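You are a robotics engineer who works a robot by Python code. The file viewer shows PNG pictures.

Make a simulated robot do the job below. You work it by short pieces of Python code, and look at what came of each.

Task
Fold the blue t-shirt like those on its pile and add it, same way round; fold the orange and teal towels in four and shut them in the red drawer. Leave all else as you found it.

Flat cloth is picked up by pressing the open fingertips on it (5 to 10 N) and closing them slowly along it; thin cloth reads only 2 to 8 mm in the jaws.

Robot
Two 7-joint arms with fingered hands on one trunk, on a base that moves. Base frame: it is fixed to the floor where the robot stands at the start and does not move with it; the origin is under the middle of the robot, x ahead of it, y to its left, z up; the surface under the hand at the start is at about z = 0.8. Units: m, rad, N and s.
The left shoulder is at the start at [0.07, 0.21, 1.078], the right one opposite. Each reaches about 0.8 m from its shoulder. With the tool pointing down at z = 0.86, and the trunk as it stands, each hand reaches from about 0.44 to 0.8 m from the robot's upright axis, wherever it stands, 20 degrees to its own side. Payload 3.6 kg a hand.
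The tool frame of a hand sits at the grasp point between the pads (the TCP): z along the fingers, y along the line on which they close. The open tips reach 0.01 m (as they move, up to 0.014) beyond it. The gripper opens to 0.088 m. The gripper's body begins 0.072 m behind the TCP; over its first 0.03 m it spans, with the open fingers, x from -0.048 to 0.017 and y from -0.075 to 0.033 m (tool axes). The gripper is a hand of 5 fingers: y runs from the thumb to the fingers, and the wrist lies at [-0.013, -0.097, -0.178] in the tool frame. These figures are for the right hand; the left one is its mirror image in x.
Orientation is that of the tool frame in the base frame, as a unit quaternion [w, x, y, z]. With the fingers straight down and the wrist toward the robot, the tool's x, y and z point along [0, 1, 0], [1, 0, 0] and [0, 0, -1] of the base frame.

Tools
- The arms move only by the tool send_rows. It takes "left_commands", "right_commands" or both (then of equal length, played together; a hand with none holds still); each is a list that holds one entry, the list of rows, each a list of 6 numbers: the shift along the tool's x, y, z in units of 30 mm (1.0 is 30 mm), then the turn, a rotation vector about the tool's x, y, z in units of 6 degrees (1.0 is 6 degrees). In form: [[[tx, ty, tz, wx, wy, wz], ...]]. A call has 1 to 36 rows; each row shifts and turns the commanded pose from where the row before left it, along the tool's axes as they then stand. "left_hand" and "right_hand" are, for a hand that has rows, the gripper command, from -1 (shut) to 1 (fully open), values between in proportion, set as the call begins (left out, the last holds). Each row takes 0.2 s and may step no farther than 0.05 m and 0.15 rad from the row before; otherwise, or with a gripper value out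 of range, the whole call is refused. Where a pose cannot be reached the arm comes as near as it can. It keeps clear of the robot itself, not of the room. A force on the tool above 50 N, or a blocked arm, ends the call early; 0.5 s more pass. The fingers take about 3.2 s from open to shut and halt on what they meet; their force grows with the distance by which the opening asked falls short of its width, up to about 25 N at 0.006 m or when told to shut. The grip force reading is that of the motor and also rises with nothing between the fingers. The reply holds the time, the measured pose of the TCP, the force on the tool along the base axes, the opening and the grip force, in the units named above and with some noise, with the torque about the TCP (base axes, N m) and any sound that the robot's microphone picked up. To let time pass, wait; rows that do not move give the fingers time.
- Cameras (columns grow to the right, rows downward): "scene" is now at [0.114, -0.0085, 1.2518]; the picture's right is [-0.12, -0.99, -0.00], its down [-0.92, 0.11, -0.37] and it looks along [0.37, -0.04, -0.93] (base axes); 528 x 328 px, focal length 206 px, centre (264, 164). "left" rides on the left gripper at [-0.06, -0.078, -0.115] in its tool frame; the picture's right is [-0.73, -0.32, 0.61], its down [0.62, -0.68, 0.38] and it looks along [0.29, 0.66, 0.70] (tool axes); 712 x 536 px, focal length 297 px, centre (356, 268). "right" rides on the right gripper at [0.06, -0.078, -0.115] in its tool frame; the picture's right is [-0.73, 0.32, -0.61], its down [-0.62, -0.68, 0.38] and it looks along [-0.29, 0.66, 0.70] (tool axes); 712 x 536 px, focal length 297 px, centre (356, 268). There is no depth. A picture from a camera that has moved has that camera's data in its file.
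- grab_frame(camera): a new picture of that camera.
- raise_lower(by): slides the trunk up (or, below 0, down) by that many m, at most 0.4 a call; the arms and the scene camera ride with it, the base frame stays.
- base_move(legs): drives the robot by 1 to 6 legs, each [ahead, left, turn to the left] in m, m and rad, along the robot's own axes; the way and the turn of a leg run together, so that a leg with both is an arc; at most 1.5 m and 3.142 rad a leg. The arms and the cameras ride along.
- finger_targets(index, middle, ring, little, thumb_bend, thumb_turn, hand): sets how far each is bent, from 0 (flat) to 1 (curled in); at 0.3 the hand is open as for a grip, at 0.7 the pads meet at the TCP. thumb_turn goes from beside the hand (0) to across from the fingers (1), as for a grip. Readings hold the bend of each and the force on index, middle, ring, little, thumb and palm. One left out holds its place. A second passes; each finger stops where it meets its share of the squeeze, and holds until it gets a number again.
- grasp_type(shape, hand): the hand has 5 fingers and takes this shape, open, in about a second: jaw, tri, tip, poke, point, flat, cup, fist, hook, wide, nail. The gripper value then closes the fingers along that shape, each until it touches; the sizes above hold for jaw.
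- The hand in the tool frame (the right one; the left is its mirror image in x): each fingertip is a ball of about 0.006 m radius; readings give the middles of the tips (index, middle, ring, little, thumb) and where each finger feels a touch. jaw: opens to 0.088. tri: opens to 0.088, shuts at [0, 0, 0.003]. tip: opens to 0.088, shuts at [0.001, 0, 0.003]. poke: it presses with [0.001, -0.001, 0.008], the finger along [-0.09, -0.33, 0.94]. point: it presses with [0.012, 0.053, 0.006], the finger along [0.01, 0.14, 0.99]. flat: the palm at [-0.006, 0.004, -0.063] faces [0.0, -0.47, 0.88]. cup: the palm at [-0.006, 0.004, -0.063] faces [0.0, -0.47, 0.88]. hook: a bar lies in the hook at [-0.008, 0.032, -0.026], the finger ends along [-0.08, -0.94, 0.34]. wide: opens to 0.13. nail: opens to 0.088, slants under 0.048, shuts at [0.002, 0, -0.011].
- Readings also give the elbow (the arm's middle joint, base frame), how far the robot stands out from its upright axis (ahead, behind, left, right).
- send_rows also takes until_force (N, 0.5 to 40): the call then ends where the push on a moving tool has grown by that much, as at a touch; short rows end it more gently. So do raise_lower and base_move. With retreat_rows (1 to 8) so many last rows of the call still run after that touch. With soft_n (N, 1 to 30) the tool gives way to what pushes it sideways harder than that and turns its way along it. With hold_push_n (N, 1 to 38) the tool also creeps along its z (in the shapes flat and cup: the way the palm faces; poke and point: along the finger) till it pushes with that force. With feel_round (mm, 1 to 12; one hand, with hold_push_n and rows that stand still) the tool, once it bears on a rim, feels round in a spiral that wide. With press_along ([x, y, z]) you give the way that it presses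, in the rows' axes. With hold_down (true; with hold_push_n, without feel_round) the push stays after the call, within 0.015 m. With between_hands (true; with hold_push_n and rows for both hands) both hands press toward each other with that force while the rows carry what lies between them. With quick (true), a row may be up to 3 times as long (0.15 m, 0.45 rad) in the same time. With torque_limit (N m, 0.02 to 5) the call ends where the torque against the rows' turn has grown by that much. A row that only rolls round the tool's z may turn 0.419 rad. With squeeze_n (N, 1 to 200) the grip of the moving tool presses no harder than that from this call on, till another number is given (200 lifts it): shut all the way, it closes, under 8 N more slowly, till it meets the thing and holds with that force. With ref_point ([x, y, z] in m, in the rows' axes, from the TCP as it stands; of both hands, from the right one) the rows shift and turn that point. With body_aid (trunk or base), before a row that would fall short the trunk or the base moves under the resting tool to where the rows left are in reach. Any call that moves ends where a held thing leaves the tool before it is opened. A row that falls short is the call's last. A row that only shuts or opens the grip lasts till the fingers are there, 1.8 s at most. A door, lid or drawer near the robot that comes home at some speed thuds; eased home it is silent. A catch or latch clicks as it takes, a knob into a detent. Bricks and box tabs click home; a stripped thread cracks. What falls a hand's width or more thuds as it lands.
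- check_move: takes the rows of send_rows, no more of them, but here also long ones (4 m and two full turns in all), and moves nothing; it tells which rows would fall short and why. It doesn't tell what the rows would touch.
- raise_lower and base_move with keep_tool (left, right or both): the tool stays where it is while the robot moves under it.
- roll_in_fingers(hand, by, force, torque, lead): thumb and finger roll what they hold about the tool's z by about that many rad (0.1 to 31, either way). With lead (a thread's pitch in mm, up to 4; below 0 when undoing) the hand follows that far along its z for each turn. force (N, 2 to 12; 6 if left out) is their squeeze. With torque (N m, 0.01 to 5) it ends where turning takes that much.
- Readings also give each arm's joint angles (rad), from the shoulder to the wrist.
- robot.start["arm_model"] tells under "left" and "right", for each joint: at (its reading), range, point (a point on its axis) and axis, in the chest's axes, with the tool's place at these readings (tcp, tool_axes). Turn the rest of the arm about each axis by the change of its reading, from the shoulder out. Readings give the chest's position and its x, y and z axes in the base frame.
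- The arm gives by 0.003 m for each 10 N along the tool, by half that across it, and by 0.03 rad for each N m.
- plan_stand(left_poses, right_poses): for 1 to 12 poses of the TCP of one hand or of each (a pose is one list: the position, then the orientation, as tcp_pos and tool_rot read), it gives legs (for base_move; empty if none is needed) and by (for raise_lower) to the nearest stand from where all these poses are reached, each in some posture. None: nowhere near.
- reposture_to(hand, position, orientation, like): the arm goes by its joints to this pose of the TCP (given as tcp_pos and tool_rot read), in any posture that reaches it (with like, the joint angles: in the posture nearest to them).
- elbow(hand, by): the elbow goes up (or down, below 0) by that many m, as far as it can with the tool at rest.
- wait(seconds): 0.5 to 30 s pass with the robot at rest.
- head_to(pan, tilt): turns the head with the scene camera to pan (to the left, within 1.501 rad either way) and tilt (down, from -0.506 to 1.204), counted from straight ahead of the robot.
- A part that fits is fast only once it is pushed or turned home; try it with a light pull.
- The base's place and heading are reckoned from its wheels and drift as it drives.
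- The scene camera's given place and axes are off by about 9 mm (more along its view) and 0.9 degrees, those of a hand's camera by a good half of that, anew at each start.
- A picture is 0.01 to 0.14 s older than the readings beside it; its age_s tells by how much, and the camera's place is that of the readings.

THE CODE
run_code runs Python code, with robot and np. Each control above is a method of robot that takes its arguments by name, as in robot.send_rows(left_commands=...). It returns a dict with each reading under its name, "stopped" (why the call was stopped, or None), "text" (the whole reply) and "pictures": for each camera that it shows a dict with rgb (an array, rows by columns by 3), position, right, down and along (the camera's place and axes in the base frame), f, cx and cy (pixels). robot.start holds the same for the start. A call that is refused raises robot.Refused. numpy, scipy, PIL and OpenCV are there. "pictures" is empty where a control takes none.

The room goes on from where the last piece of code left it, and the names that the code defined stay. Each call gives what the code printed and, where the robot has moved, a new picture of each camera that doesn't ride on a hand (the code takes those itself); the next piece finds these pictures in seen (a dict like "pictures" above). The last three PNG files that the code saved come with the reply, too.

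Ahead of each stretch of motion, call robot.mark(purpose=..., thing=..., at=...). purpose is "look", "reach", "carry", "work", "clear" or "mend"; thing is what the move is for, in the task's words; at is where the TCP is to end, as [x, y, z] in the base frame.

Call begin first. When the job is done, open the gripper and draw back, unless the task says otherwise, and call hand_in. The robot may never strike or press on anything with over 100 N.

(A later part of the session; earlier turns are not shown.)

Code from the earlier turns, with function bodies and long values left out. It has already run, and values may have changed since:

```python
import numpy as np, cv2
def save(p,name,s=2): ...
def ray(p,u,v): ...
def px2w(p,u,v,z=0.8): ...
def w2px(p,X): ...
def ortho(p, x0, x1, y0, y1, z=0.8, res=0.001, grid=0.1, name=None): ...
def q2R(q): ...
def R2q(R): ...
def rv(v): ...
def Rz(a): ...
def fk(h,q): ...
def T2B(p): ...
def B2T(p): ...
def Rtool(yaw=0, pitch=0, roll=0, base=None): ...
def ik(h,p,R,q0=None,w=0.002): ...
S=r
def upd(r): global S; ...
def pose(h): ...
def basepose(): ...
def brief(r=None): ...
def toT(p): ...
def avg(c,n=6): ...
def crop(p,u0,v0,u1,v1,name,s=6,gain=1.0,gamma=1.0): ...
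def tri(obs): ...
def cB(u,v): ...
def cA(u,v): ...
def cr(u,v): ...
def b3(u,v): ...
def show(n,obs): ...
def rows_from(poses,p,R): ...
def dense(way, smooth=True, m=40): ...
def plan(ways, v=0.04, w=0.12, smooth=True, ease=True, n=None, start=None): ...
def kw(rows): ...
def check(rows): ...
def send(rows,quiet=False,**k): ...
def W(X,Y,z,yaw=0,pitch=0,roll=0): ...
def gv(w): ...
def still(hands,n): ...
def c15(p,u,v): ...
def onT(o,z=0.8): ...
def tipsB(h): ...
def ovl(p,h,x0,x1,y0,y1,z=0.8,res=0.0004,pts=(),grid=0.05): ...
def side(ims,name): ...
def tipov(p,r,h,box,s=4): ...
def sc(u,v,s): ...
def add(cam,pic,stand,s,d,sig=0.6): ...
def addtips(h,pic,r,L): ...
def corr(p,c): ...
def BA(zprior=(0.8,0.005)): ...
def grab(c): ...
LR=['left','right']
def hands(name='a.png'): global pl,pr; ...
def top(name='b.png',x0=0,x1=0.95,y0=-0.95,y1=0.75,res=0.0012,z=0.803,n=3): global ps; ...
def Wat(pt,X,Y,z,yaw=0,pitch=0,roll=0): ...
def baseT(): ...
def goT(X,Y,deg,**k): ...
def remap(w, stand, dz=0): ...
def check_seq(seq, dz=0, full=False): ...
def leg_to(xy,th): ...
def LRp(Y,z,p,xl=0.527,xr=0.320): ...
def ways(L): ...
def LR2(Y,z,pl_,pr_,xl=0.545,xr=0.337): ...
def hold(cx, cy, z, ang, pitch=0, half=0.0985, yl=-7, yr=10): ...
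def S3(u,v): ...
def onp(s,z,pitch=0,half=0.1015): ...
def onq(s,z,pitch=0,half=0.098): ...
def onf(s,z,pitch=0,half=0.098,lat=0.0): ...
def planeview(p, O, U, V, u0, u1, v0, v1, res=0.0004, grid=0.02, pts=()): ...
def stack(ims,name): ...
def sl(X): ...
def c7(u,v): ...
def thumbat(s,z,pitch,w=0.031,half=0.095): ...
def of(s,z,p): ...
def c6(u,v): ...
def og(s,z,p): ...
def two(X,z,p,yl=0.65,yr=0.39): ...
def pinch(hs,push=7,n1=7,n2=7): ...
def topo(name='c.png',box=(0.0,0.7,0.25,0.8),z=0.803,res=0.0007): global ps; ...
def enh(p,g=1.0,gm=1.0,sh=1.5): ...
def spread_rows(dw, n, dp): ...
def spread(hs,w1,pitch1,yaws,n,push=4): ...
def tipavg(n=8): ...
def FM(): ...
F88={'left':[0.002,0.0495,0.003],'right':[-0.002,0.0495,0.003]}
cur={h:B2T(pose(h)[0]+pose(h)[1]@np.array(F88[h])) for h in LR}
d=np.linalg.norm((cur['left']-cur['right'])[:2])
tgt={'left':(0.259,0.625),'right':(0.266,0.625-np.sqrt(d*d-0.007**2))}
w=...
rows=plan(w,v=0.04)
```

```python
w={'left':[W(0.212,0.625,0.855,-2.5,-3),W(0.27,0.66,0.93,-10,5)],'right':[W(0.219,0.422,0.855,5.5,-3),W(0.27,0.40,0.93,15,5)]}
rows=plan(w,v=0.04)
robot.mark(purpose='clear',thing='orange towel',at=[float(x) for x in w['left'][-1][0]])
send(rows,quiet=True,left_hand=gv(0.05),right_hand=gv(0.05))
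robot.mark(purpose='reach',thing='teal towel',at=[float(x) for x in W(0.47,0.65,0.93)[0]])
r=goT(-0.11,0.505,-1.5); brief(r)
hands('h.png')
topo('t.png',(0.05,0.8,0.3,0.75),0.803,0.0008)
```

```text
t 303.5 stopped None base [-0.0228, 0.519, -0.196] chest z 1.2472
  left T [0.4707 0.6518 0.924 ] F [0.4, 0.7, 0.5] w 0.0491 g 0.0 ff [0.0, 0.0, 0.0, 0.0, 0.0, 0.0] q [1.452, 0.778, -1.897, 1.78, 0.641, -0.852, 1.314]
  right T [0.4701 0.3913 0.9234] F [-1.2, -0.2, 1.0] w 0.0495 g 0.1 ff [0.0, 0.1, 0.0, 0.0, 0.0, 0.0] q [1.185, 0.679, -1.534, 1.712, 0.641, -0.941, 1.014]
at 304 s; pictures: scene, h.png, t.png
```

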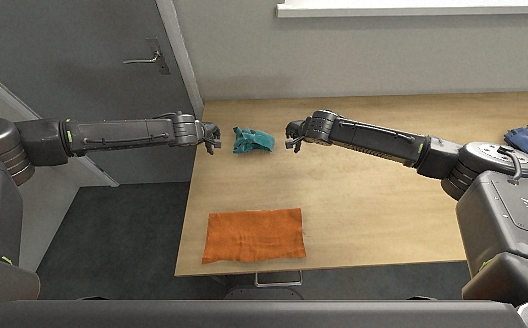

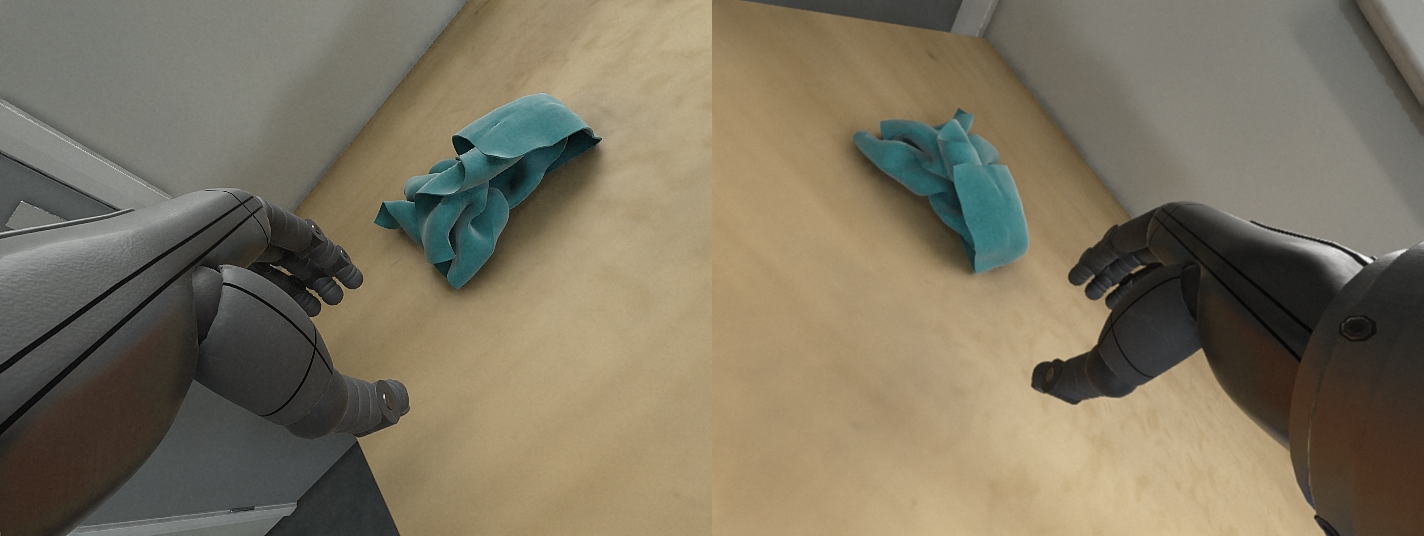

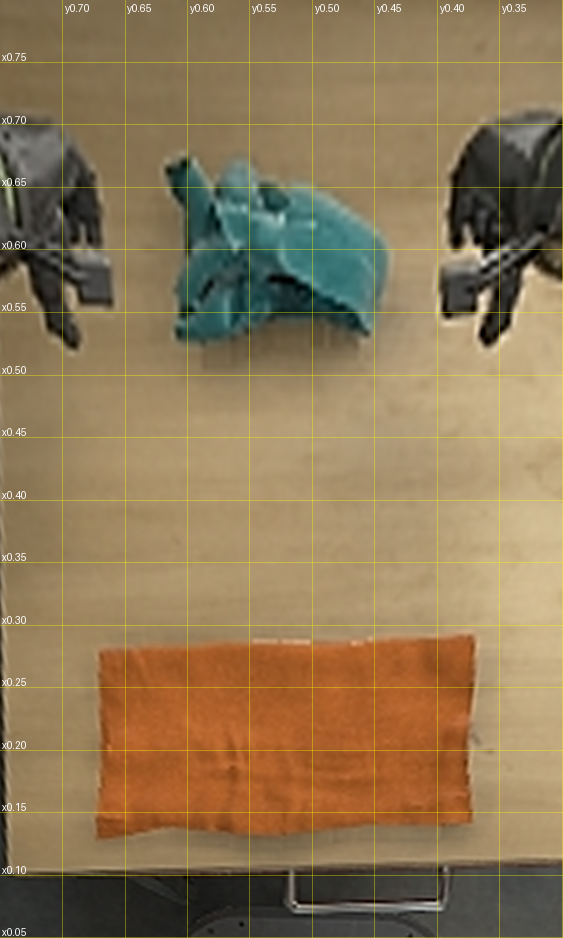

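```python
pl=avg('left',6); pr=avg('right',6)
crop(enh(pl,sh=0.8),365,80,615,300,'a.png',s=5,gain=1.4,gamma=0.8); crop(enh(pr,sh=1.2),130,95,330,285,'b.png',s=6,gain=1.4,gamma=0.8)
```

```text
at 304 s; pictures: a.png, b.png
```

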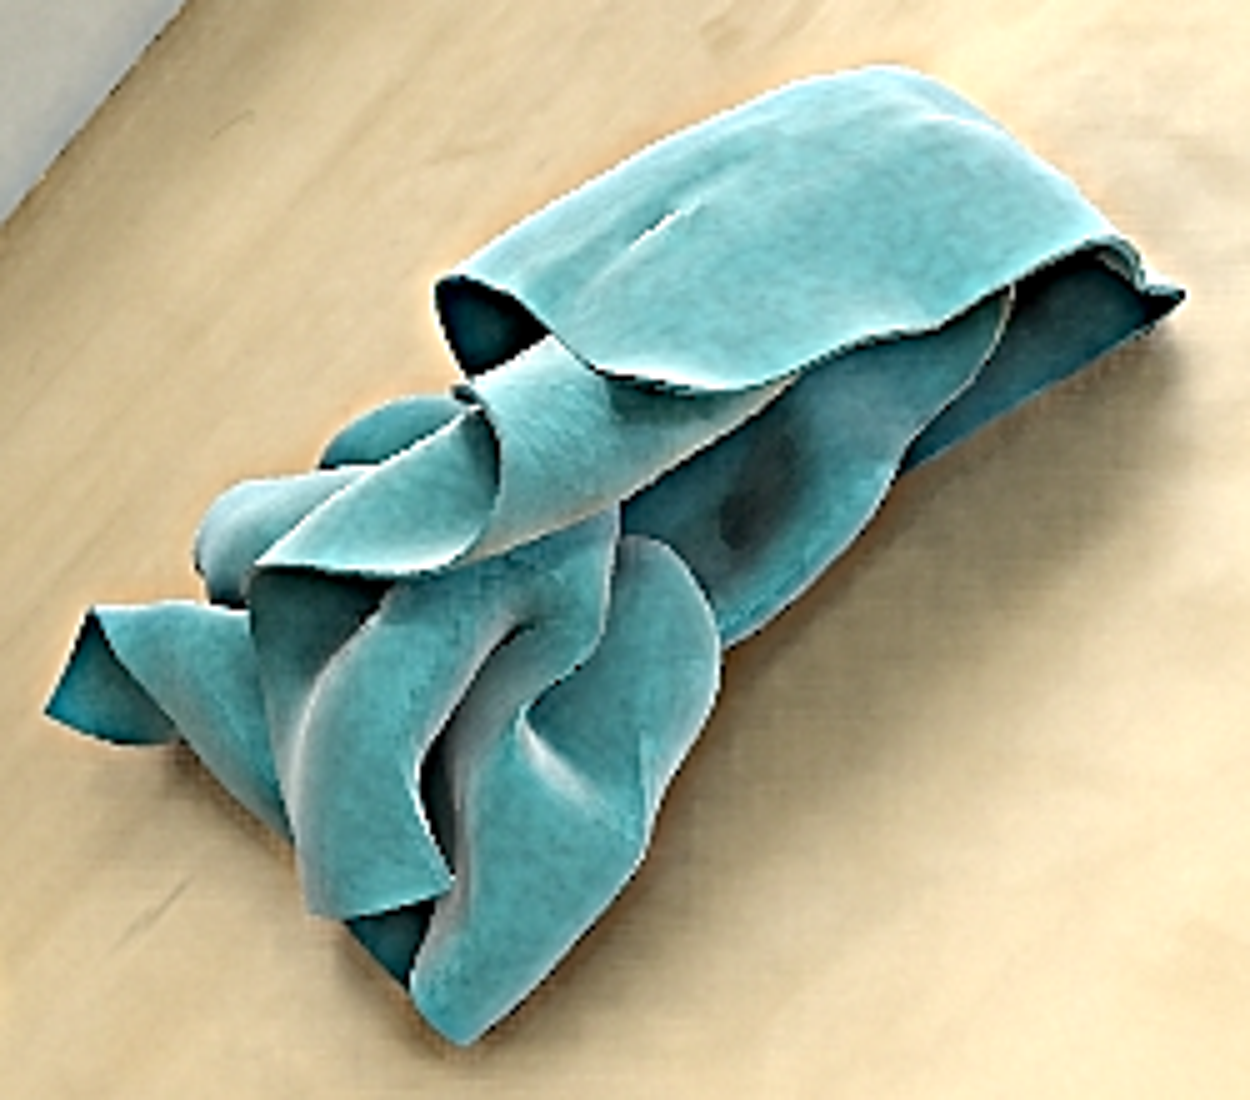

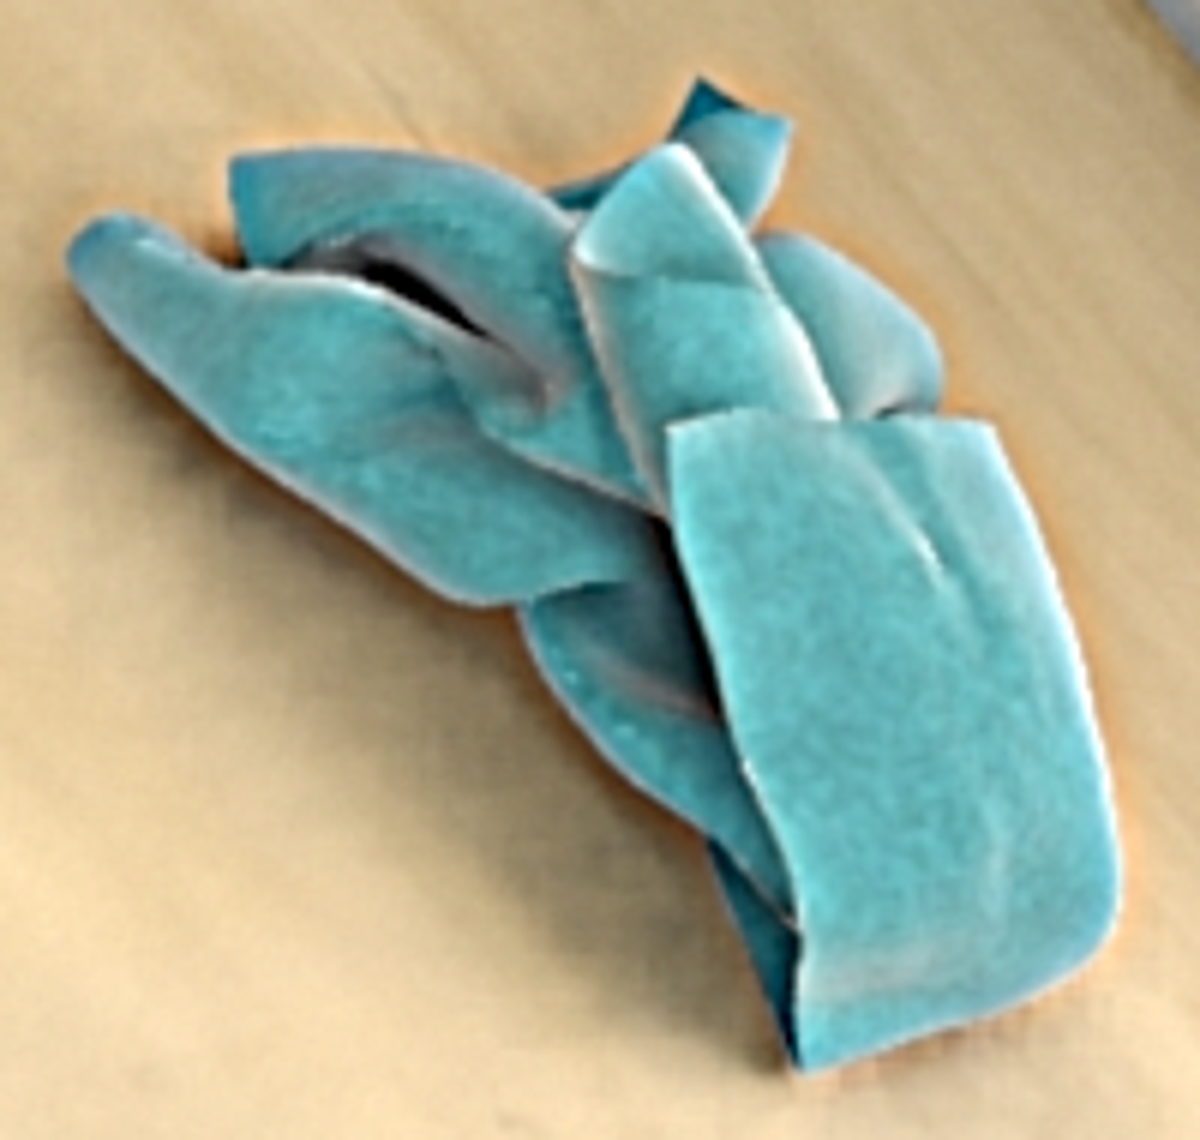

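```python
La=lambda u,v:(pl,365+u/5-.5,80+v/5-.5); Rb=lambda u,v:(pr,130+u/6-.5,95+v/6-.5)
for n,a,b in [('A',(45,712),(700,78)),('A2',(93,608),(790,120)),('B',(690,392),(668,428)),('B?',(600,370),(668,428)),('B2',(440,285),(990,425)),('C',(1183,293),(803,1072)),('D',(462,1043),(70,255)),('E',(452,880),(232,160)),('E2',(345,918),(232,160)),('F',(258,565),(678,145)),('G',(460,390),(775,292)),('G2',(450,565),(575,260))]:
    show(n,[La(*a),Rb(*b)])
side([ovl(enh(pl,1.3,0.8,0.8),None,0.49,0.70,0.42,0.65,z=0.83,res=0.0003),ovl(enh(pr,1.3,0.8,1),None,0.49,0.70,0.42,0.65,z=0.83,res=0.0003)],'o.png')
```

```text
A [0.647 0.614 0.822] [0.0004, 0.0004]
A2 [0.641 0.591 0.836] [0.0002, 0.0002]
B [0.536 0.524 0.866] [0.0008, 0.0008]
B? [0.544 0.526 0.865] [0.0047, 0.0047]
B2 [0.603 0.515 0.856] [0.0002, 0.0002]
C [0.531 0.453 0.806] [0.0002, 0.0002]
D [0.527 0.607 0.806] [0.0003, 0.0003]
E [0.529 0.59  0.839] [0.0026, 0.0026]
E2 [0.547 0.605 0.824] [0.0007, 0.0007]
F [0.586 0.571 0.858] [0.0003, 0.0003]
G [0.566 0.537 0.869] [0.0005, 0.0005]
G2 [0.553 0.556 0.857] [0.0004, 0.0004]
at 304 s; pictures: o.png
```

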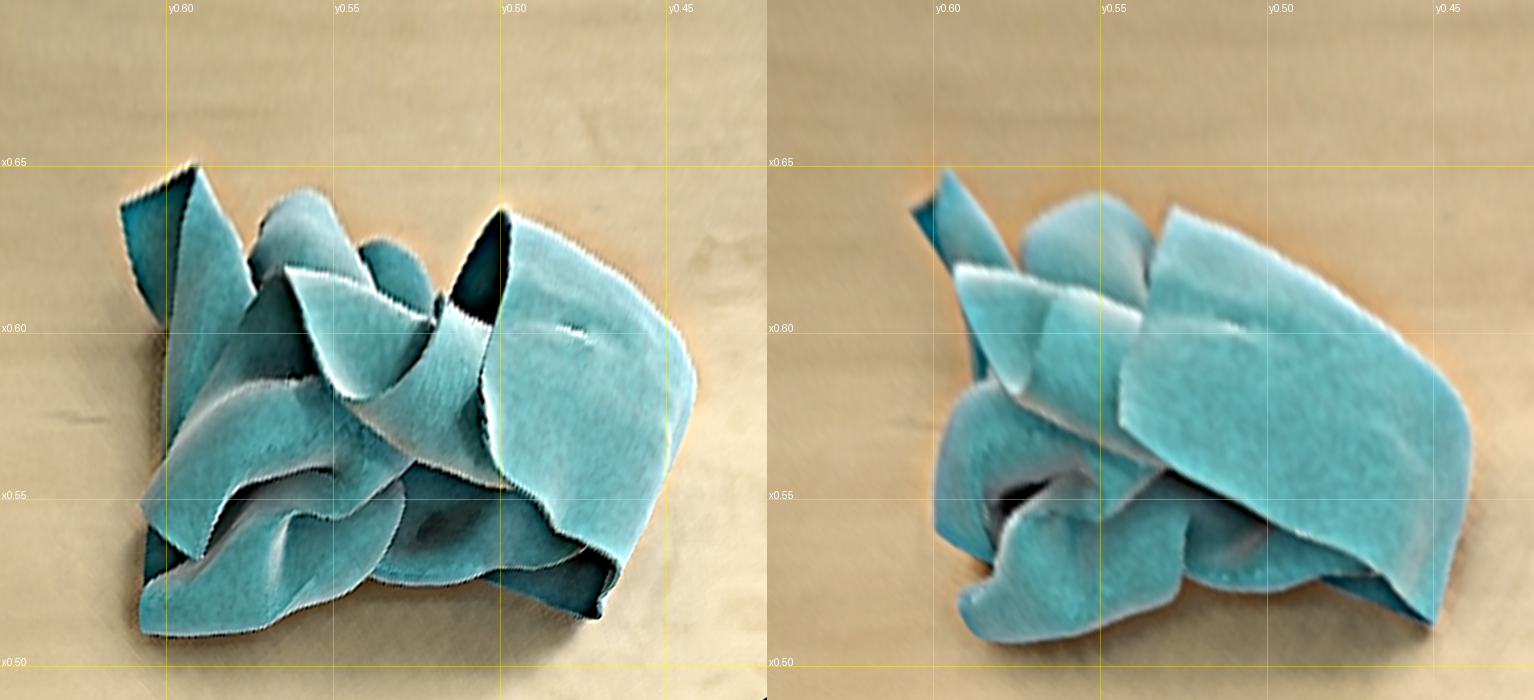

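```python
for dz in [0,-0.1,-0.17]:
  for yaw,pitch,roll in [(-47,0,0),(-47,10,0),(-47,0,15),(-47,0,-15)]:
    print(dz,yaw,pitch,roll,end=' '); check_seq([(tuple(baseT()),{'left':W(0.638,0.604,0.818,yaw,pitch,roll)})],dz)
print(B2T(Rtool(-47,0,15)[:,2]))
```

```text
0 -47 0 0 ['left hand would fall short: row 1 (row 1: the arm is stretched; short by 0.049 m and 0.14 rad; no clear posture reaches the last pose from here; it does with the base 0.1 m ahead and 0.0 to the left and the trunk moved by -0.15; with body_aid the robot looks for a place from which the rows are in reach)']
0 -47 10 0 ['left hand would fall short: row 1 (row 1: the arm is stretched; short by 0.041 m and 0.14 rad; the last pose is in reach with the trunk moved by -0.15 m; with body_aid the robot looks for a place from which the rows are in reach)']
0 -47 0 15 ['left hand would fall short: row 1 (row 1: the arm is stretched; short by 0.031 m and 0.105 rad; the last pose is in reach with the trunk moved by -0.1 m; with body_aid the robot looks for a place from which the rows are in reach)']
0 -47 0 -15 ['left hand would fall short: row 1 (row 1: the arm is stretched; short by 0.066 m and 0.227 rad; no clear posture reaches the last pose from here; it does with the base 0.1 m ahead and 0.0 to the left and the trunk moved by -0.15; with body_aid the robot looks for a place from which the rows are in reach)']
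-0.1 -47 0 0 ['left hand would fall short: row 1 (row 1: the arm is stretched; short by 0.022 m and 0.087 rad; no clear posture reaches the last pose from here; it does with the base 0.1 m ahead and 0.0 to the left; with body_aid the robot looks for a place from which the rows are in reach)']
-0.1 -47 10 0 ['left hand would fall short: row 1 (row 1: the arm is stretched; short by 0.011 m and 0.035 rad; the last pose is in reach with the trunk moved by -0.05 m; with body_aid the robot looks for a place from which the rows are in reach)']
-0.1 -47 0 15 ['every row is in reach']
-0.1 -47 0 -15 ['left hand would fall short: row 1 (row 1: the arm is stretched; short by 0.042 m and 0.175 rad; no clear posture reaches the last pose from here; it does with the base 0.1 m ahead and 0.0 to the left and the trunk moved by -0.15; with body_aid the robot looks for a place from which the rows are in reach)']
-0.17 -47 0 0 ['left hand would fall short: row 1 (row 1: the arm is stretched; short by 0.013 m and 0.035 rad; no clear posture reaches the last pose from here; it does with the base 0.1 m ahead and 0.0 to the left; it does with the tool turned by [-0.105, -0.506, 0.0] rad about the base axes; with body_aid the robot looks for a place from which the rows are in reach)']
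-0.17 -47 10 0 ['every row is in reach']
-0.17 -47 0 15 ['every row is in reach']
-0.17 -47 0 -15 ['left hand would fall short: row 1 (row 1: the arm is stretched; short by 0.036 m and 0.14 rad; no clear posture reaches the last pose from here; it does with the base 0.1 m ahead and 0.0 to the left; with body_aid the robot looks for a place from which the rows are in reach)']
[ 0.18928827  0.17651416 -0.96592583]
at 304 s; pictures: scene
```

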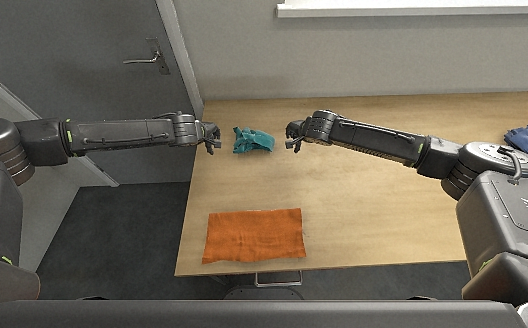

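```python
for st in [(-0.07,0.42,-15),(-0.06,0.45,-20),(-0.05,0.42,-15)]:
  for yaw,pitch,roll in [(-47,0,0),(-47,0,10),(-35,0,5),(-60,0,10)]:
    print(st,yaw,pitch,roll,end=' '); check_seq([(st,{'left':W(0.62,0.60,0.9,yaw,pitch,roll)}),(st,{'left':W(0.638,0.604,0.818,yaw,pitch,roll)})],0)
r=upd(robot.head_to(pan=0,tilt=0.95)) if False else None
print(S['text'])
```

```text
(-0.07, 0.42, -15) -47 0 0 ['every row is in reach']
(-0.07, 0.42, -15) -47 0 10 ['every row is in reach']
(-0.07, 0.42, -15) -35 0 5 ['every row is in reach']
(-0.07, 0.42, -15) -60 0 10 ['every row is in reach']
(-0.06, 0.45, -20) -47 0 0 ['every row is in reach']
(-0.06, 0.45, -20) -47 0 10 ['every row is in reach']
(-0.06, 0.45, -20) -35 0 5 ['every row is in reach']
(-0.06, 0.45, -20) -60 0 10 ['every row is in reach']
(-0.05, 0.42, -15) -47 0 0 ['every row is in reach']
(-0.05, 0.42, -15) -47 0 10 ['every row is in reach']
(-0.05, 0.42, -15) -35 0 5 ['every row is in reach']
(-0.05, 0.42, -15) -60 0 10 ['every row is in reach']
t: 303.5
left_tcp_pos: [0.5719, 0.5651, 0.924]
left_tool_rot: [0.028, 0.816, 0.577, 0.018]
left_force: [0.4, 0.7, 0.5]
left_moment: [-0.08, 0.1, -0.07]
left_gripper_width: 0.0491
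left_grip_force: 0.0
left_shape: jaw
left_bend: [0.47, 0.47, 0.47, 0.48, 0.48, 1.0]
left_finger forces: [0.0, 0.0, 0.0, 0.0, 0.0, 0.0]
left_fingertips: [[-0.005, 0.0317, 0.0041], [0.0089, 0.031, 0.0034], [0.0229, 0.0317, 0.001], [0.0367, 0.0327, -0.0103], [0.0, -0.0306, 0.0016]]
left_joint angles: [1.452, 0.778, -1.897, 1.78, 0.641, -0.852, 1.314]
left_elbow: [0.356, 0.859, 1.21]
right_tcp_pos: [0.5283, 0.3082, 0.9234]
right_tool_rot: [0.023, 0.673, 0.739, 0.028]
right_force: [-1.2, -0.2, 1.0]
right_moment: [-0.01, -0.05, 0.02]
right_gripper_width: 0.0495
right_grip_force: 0.1
right_shape: jaw
right_bend: [0.47, 0.47, 0.47, 0.47, 0.48, 1.0]
right_finger forces: [0.0, 0.1, 0.0, 0.0, 0.0, 0.0]
right_fingertips: [[0.005, 0.0316, 0.0029], [-0.0089, 0.0313, 0.0033], [-0.0225, 0.0321, -0.0008], [-0.0356, 0.0336, -0.0097], [-0.0003, -0.0308, 0.003]]
right_joint angles: [1.185, 0.679, -1.534, 1.712, 0.641, -0.941, 1.014]
right_elbow: [0.209, 0.087, 1.152]
trunk travel left (down, up): [-0.783, 0.157]
robot x, y, heading: [-0.0228, 0.519, -0.196]
stands out: [0.64, 0.27, 0.48, 0.45]
chest position: [-0.016, 0.5181, 1.2472]
chest axes: [[0.9816, -0.1908, -0.0042], [0.1908, 0.9816, 0.0], [0.0042, -0.0008, 1.0]]
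head pan, tilt: [0.002, 0.949]
at 304 s; pictures: scene
```

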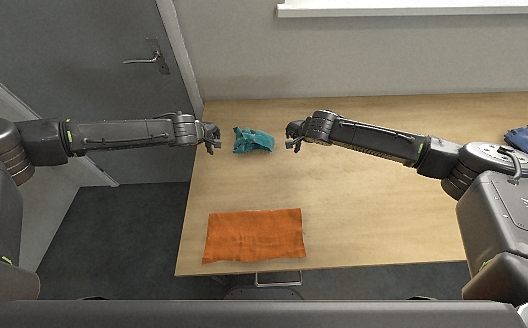

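```python
robot.mark(purpose='reach',thing='teal towel',at=[float(x) for x in W(0.638,0.604,0.818)[0]])
r=goT(-0.075,0.42,-16); print(baseT(),r['stopped'])
w={'left':[W(0.59,0.56,0.925,-40,3,3),W(0.632,0.606,0.885,-47,0,5)]}
rows=plan(w,v=0.04); r=robot.check_move(**kw(rows)); print(r['text'].split('\n')[0])
if 'every row' in r['text']: send(rows,left_hand=gv(0.04))
hands('h.png')
topo('t.png',(0.05,0.8,0.3,0.75),0.803,0.0008)
```

```text
[ -0.073   0.421 -15.642] None
every row is in reach
t 308.2 stopped None base [-0.002, 0.4276, -0.439] chest z 1.2469
  left T [0.6316 0.6047 0.8853] F [1.2, -0.2, -0.9] w 0.039 g 0.0 ff [0.0, 0.0, 0.0, 0.0, 0.0, 0.0] q [1.354, 0.902, -1.855, 1.089, 1.972, -0.49, -0.616]
  right T [0.4576 0.1656 0.9243] F [-0.9, -0.2, 0.5] w 0.0495 g 0.1 ff [0.1, 0.0, 0.1, 0.1, 0.0, 0.0] q [1.185, 0.681, -1.534, 1.714, 0.639, -0.942, 1.014]
["left joints allow a turn about the tool's z of: [0.524, 0.0]"]
at 308 s; pictures: scene, h.png, t.png
```

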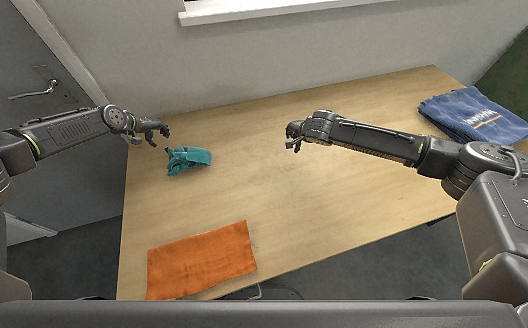

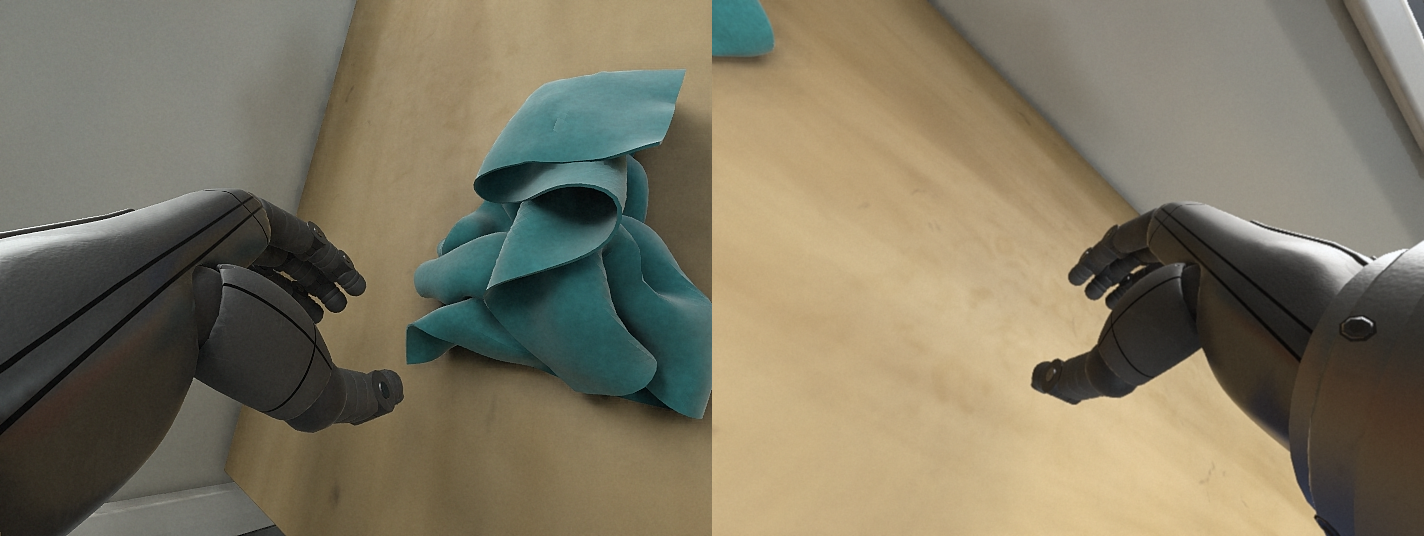

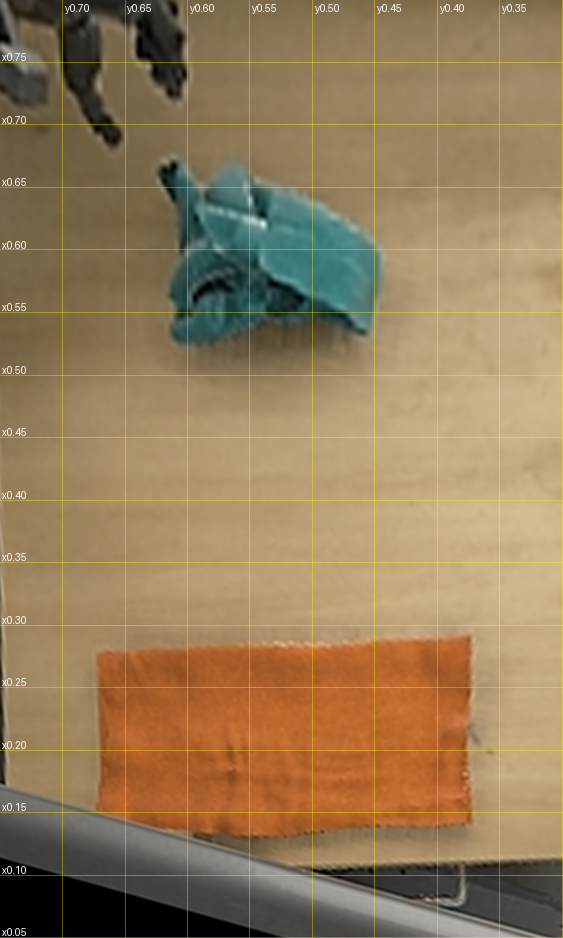

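```python
pl=avg('left',6); plA=pl
P={'A':(0.647,0.614,0.822),'A2':(0.641,0.591,0.836),'B':(0.536,0.524,0.866),'B2':(0.603,0.515,0.856),'F':(0.586,0.571,0.858),'C':(0.531,0.453,0.806),'D':(0.527,0.607,0.806)}
for k,v in P.items(): print(k,np.round(w2px(toT(pl),np.array(v))[:2],1))
crop(enh(pl,sh=0.8),385,215,645,420,'a.png',s=5,gain=1.6,gamma=0.8)
print(onT((pl,407,363),0.822),onT((pl,408,325),0.836),onT((pl,684,70),0.806),onT((pl,660,142),0.866),onT((pl,487,291),0.858))
```

```text
A [404.9 361. ]
A2 [407.1 321. ]
B [653.8 140. ]
B2 [472.1 177.8]
F [492.8 279.2]
C [663.7  92.6]
D [691.3 411.7]
[0.6453 0.6149 0.822 ] [0.6399 0.5932 0.836 ] [0.5237 0.4426 0.806 ] [0.5346 0.5253 0.866 ] [0.5879 0.5764 0.858 ]
at 308 s; pictures: a.png
```

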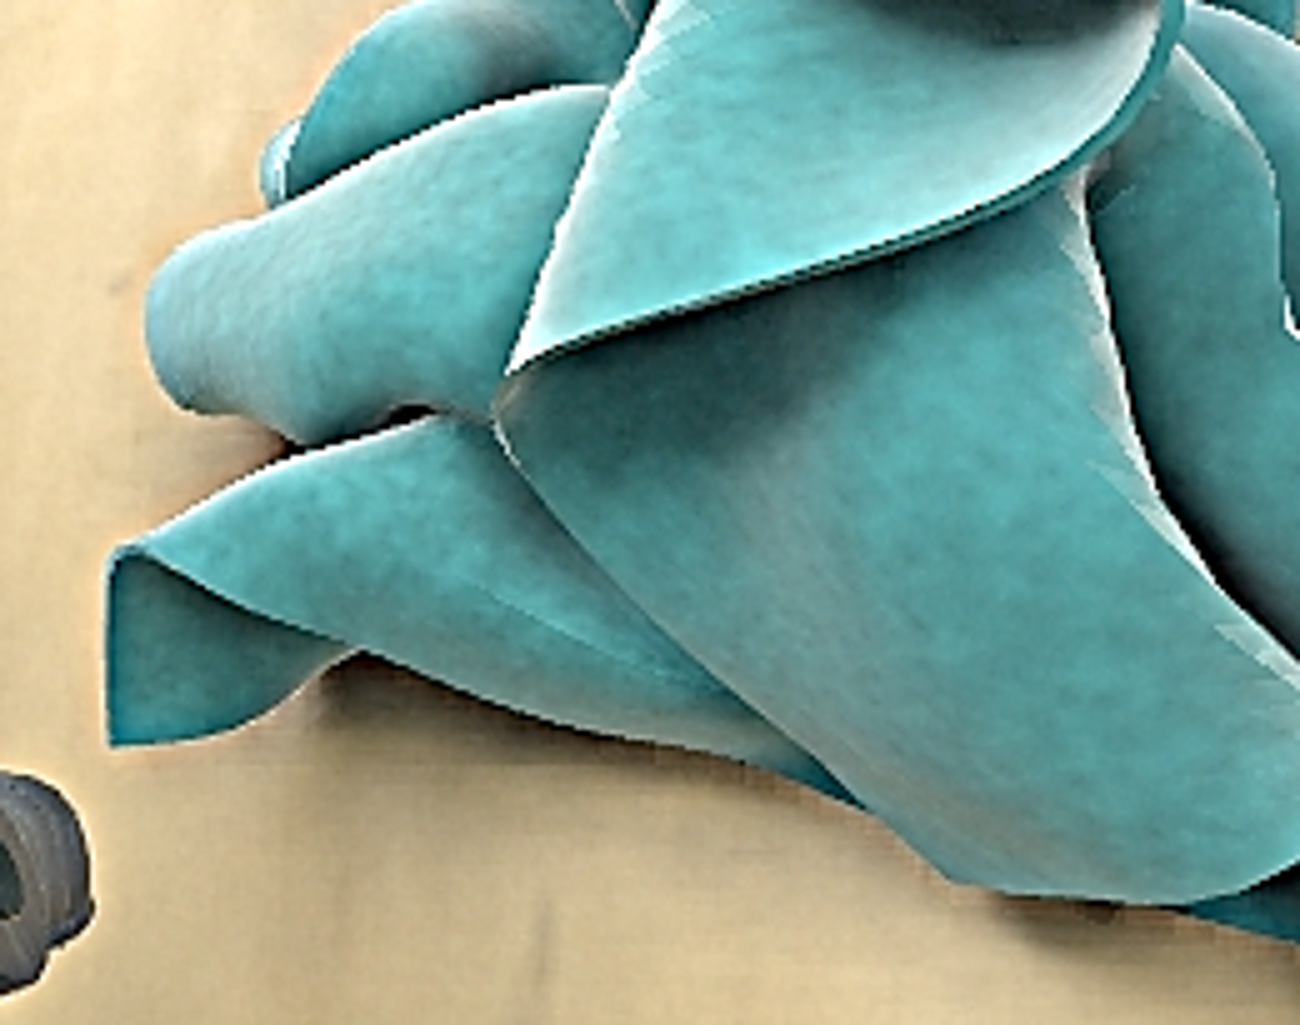

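```python
w={'left':[W(0.636,0.607,0.85,-52,0,3),W(0.636,0.6065,0.8195,-54,0,3)]}
rows=plan(w,v=0.022); r=robot.check_move(**kw(rows)); print(r['text'].split('\n')[0])
if 'every row' in r['text']: send(rows)
pl=avg('left',4); crop(enh(pl,sh=0.8),270,200,560,460,'a.png',s=4,gain=1.6,gamma=0.8)
```

```text
every row is in reach
t 310.1 stopped None base [-0.002, 0.4276, -0.439] chest z 1.2469
  left T [0.637  0.6067 0.8197] F [0.6, -0.6, -0.7] w 0.039 g 0.0 ff [0.0, 0.0, 0.0, 0.0, 0.1, 0.0] q [1.087, 0.696, -1.538, 0.628, 2.231, -0.677, -1.189]
  right T [0.4578 0.1654 0.9241] F [-1.0, 0.0, 0.6] w 0.0495 g 0.1 ff [0.0, 0.0, 0.0, 0.0, 0.0, 0.0] q [1.185, 0.681, -1.534, 1.714, 0.639, -0.942, 1.014]
["left joints allow a turn about the tool's z of: [0.0, -0.175]"]
at 310 s; pictures: scene, a.png
```

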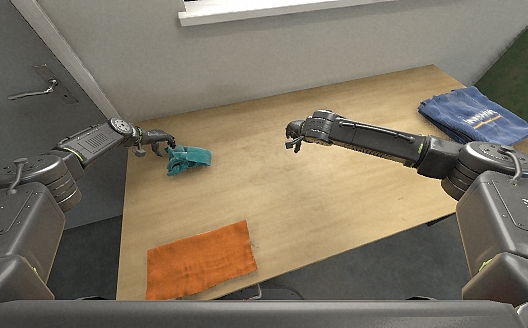

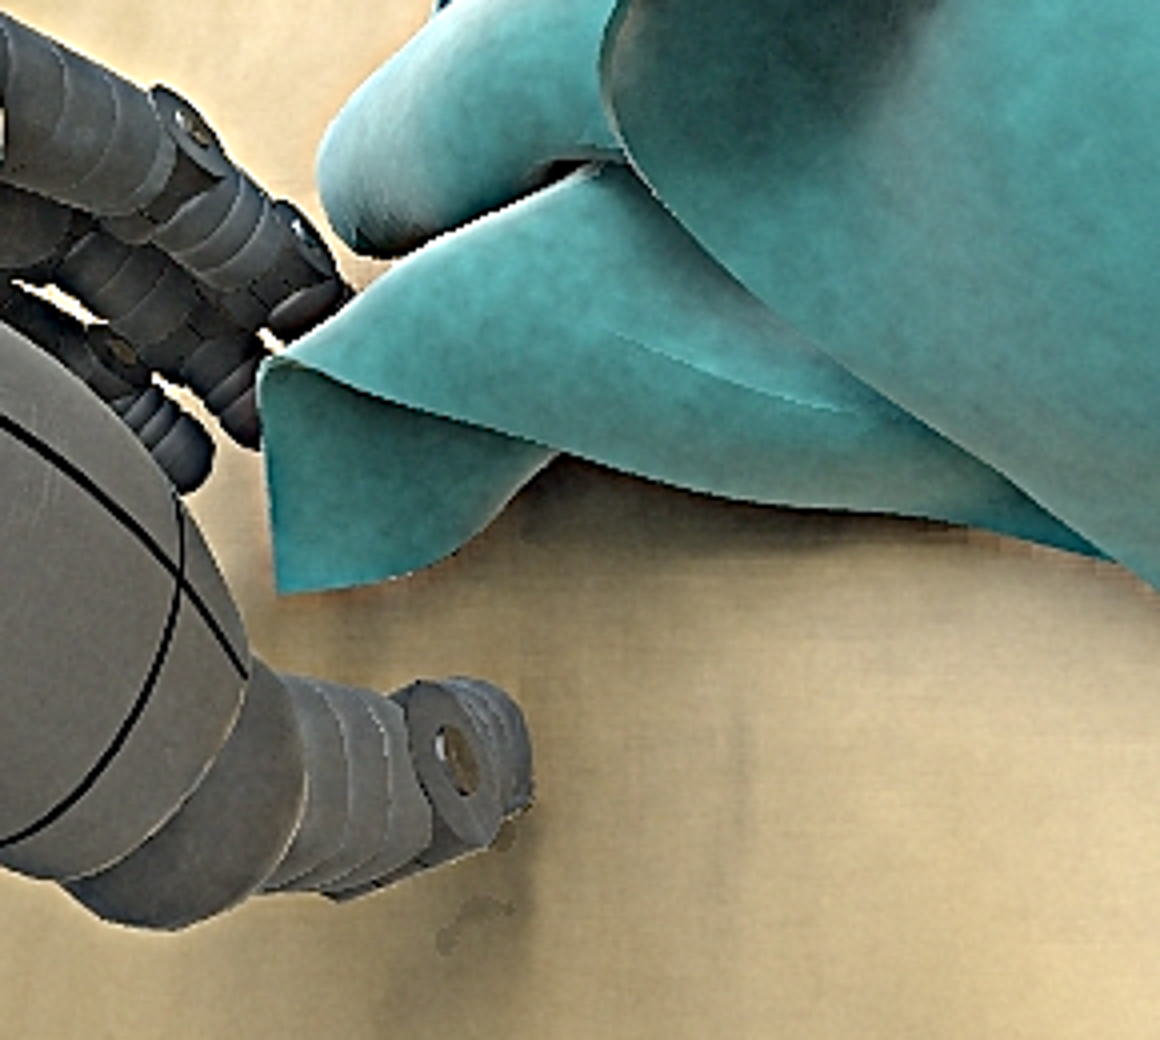

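```python
robot.mark(purpose='work',thing='teal towel',at=[float(x) for x in pose('left')[0]])
send(still(['left'],1),left_hand=-1)
pl=avg('left',4); crop(enh(pl,sh=0.8),270,200,560,460,'a.png',s=4,gain=1.6,gamma=0.8)
st=tuple(baseT())
for L in [W(0.45,0.27,1.25,-45,50,0),W(0.45,0.27,1.25,-45,30,0),W(0.45,0.27,1.25,-60,45,0)]:
    check_seq([(st,{'left':W(0.62,0.60,0.9,-50,3,3)}),(st,{'left':W(0.54,0.45,1.1,-48,25,0)}),(st,{'left':L})])
for Rr in [W(0.40,0.0,0.98,0,15,50),W(0.40,0.0,0.98,-15,0,60),W(0.40,0.0,0.98,15,20,40)]:
    print(np.round(B2T(Rr[1][:,2]),2)); check_seq([(st,{'right':Rr})])
```

```text
t 312.4 stopped None base [-0.002, 0.4275, -0.439] chest z 1.2469
  left T [0.6369 0.6065 0.8197] F [0.3, -0.6, -0.5] w 0.0 g 25.3 ff [0.1, 0.0, 0.0, 0.0, 0.1, 0.0] q [1.087, 0.696, -1.538, 0.627, 2.232, -0.679, -1.19]
  right T [0.4577 0.1655 0.9242] F [-0.9, 0.0, 0.6] w 0.0495 g 0.0 ff [0.0, 0.0, 0.0, 0.1, 0.1, 0.1] q [1.185, 0.681, -1.534, 1.714, 0.639, -0.942, 1.014]
["left joints allow a turn about the tool's z of: [0.0, -0.175]"]
['every row is in reach']
['every row is in reach']
['every row is in reach']
[ 0.17  0.77 -0.62]
['every row is in reach']
[ 0.22  0.84 -0.5 ]
['every row is in reach']
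[ 0.09  0.69 -0.72]
['every row is in reach']
at 314 s; pictures: scene, a.png
```

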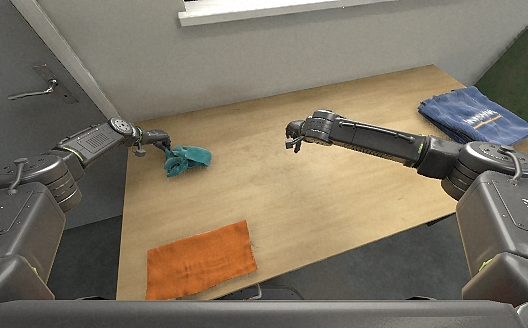

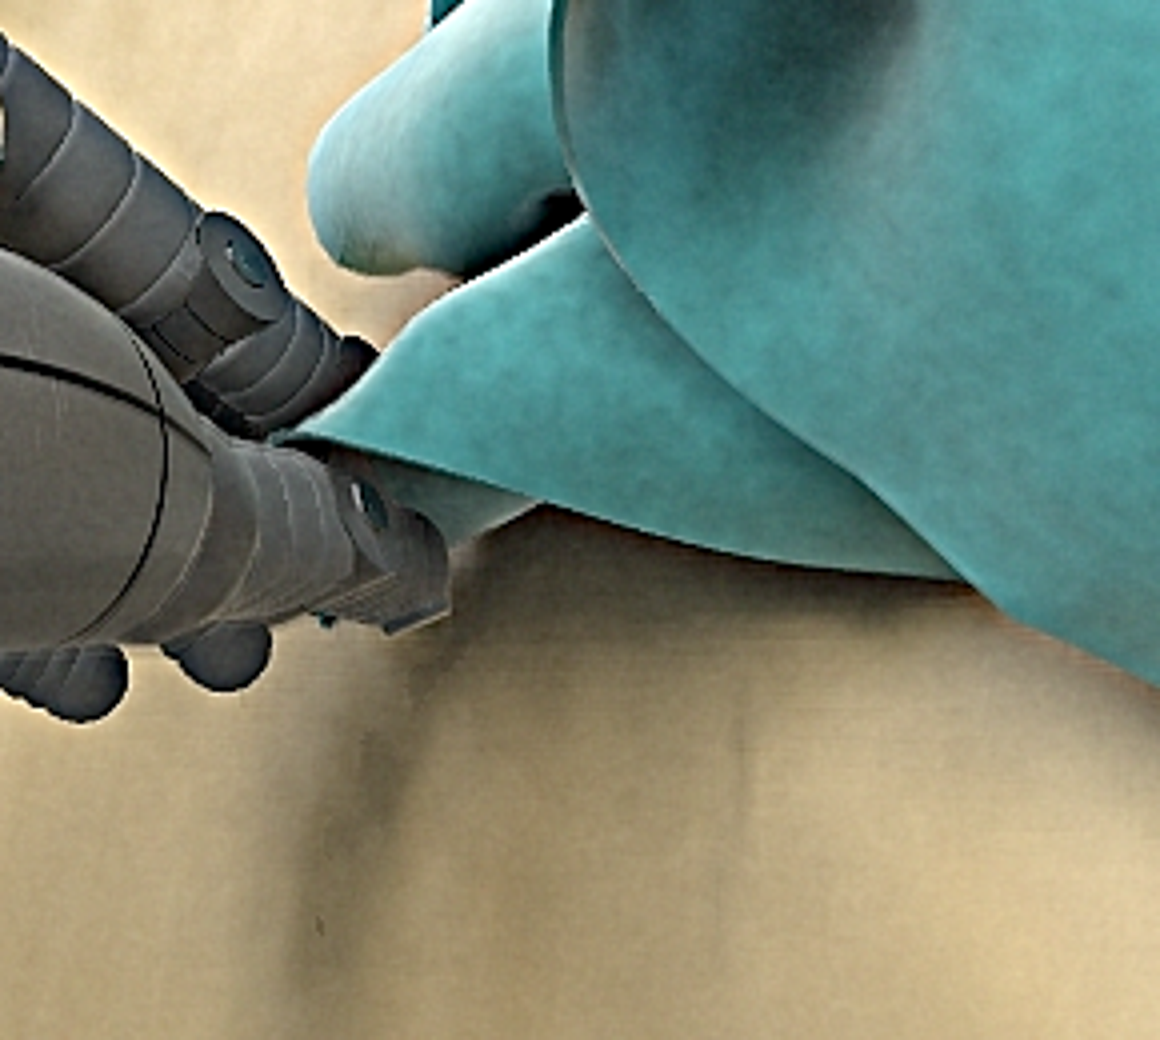

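```python
CAMT={'left':dict(p=[-0.06,-0.078,-0.115],r=[-0.73,-0.32,0.61],d=[0.62,-0.68,0.38],a=[0.29,0.66,0.70]),'right':dict(p=[0.06,-0.078,-0.115],r=[-0.73,0.32,-0.61],d=[-0.62,-0.68,0.38],a=[-0.29,0.66,0.70])}
def view(h,w,pts):
    c=CAMT[h]; o=w[0]+w[1]@np.array(c['p']); out=[]
    for p in pts:
        d=w[1].T@(T2B(p)-o); a=d@np.array(c['a'])
        out.append((int(356+297*(d@np.array(c['r']))/a),int(268+297*(d@np.array(c['d']))/a),round(float(a),2)))
    return out
pts=[(0.47,0.27,z) for z in (1.24,1.1,0.95,0.82)]
for Rr in [W(0.38,0.05,0.98,30,20,50),W(0.36,0.07,0.98,35,35,40),W(0.36,0.07,0.98,25,35,50),W(0.38,0.07,0.98,40,30,30)]:
    print(np.round(B2T(Rr[1][:,2]),2),np.round(B2T(Rr[1][:,1]),2),view('right',Rr,pts)); check_seq([(st,{'right':Rr})])
```

```text
[-0.19  0.77 -0.6 ] [0.81 0.47 0.34] [(259, -79, 0.25), (283, 105, 0.31), (300, 240, 0.37), (312, 326, 0.42)]
['every row is in reach']
[-0.01  0.78 -0.63] [0.67 0.47 0.57] [(359, 4, 0.31), (337, 143, 0.34), (317, 268, 0.37), (302, 359, 0.4)]
['every row is in reach']
[ 0.01  0.85 -0.53] [0.74 0.35 0.57] [(310, 21, 0.32), (307, 155, 0.35), (305, 280, 0.37), (303, 375, 0.39)]
['every row is in reach']
[ 0.01  0.66 -0.75] [0.66 0.56 0.5 ] [(385, -60, 0.26), (340, 107, 0.31), (304, 241, 0.36), (280, 331, 0.4)]
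['every row is in reach']
at 317 s; pictures: scene
```

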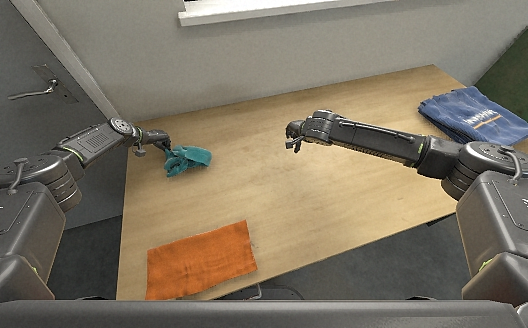

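```python
w={'left':[W(0.62,0.60,0.90,-52,4,3),W(0.57,0.50,1.08,-48,20,0),W(0.48,0.29,1.255,-45,40,0)],
   'right':[W(0.44,0.14,0.94,6,12,12),W(0.40,0.09,0.965,16,22,30),W(0.37,0.07,0.98,25,32,50)]}
rows=plan(w,v=0.035,w=0.12); r=robot.check_move(**kw(rows)); print(len(rows['left']),r['text'].split('\n')[0])
robot.mark(purpose='work',thing='teal towel',at=[float(x) for x in w['left'][-1][0]])
if 'every row' in r['text']:
    send({h:rows[h]+[[0.]*6]*3 for h in rows},right_hand=gv(0.06))
hands('h.png'); ps=avg('scene',4); crop(enh(ps,sh=0.8),160,0,380,230,'a.png',s=4,gain=1.3,gamma=0.8)
```

```text
19 every row is in reach
t 325.7 stopped None base [-0.002, 0.4275, -0.439] chest z 1.2468
  left T [0.4784 0.2897 1.2538] F [0.1, 1.4, -1.0] w 0.0 g 25.1 ff [0.2, 0.1, 0.0, 0.0, 0.1, 0.1] q [1.772, 0.763, -1.524, 2.086, 0.585, -0.883, 1.257]
  right T [0.3698 0.0691 0.9799] F [0.7, -0.1, 1.2] w 0.0605 g 0.1 ff [0.0, 0.0, 0.1, 0.1, 0.0, 0.1] q [0.695, 0.855, -0.826, 1.141, 2.594, -1.232, -1.033]
["left joints allow a turn about the tool's z of: [0.524, -2.618]", "right joints allow a turn about the tool's z of: [2.793, -0.175]"]
at 327 s; pictures: scene, h.png, a.png
```

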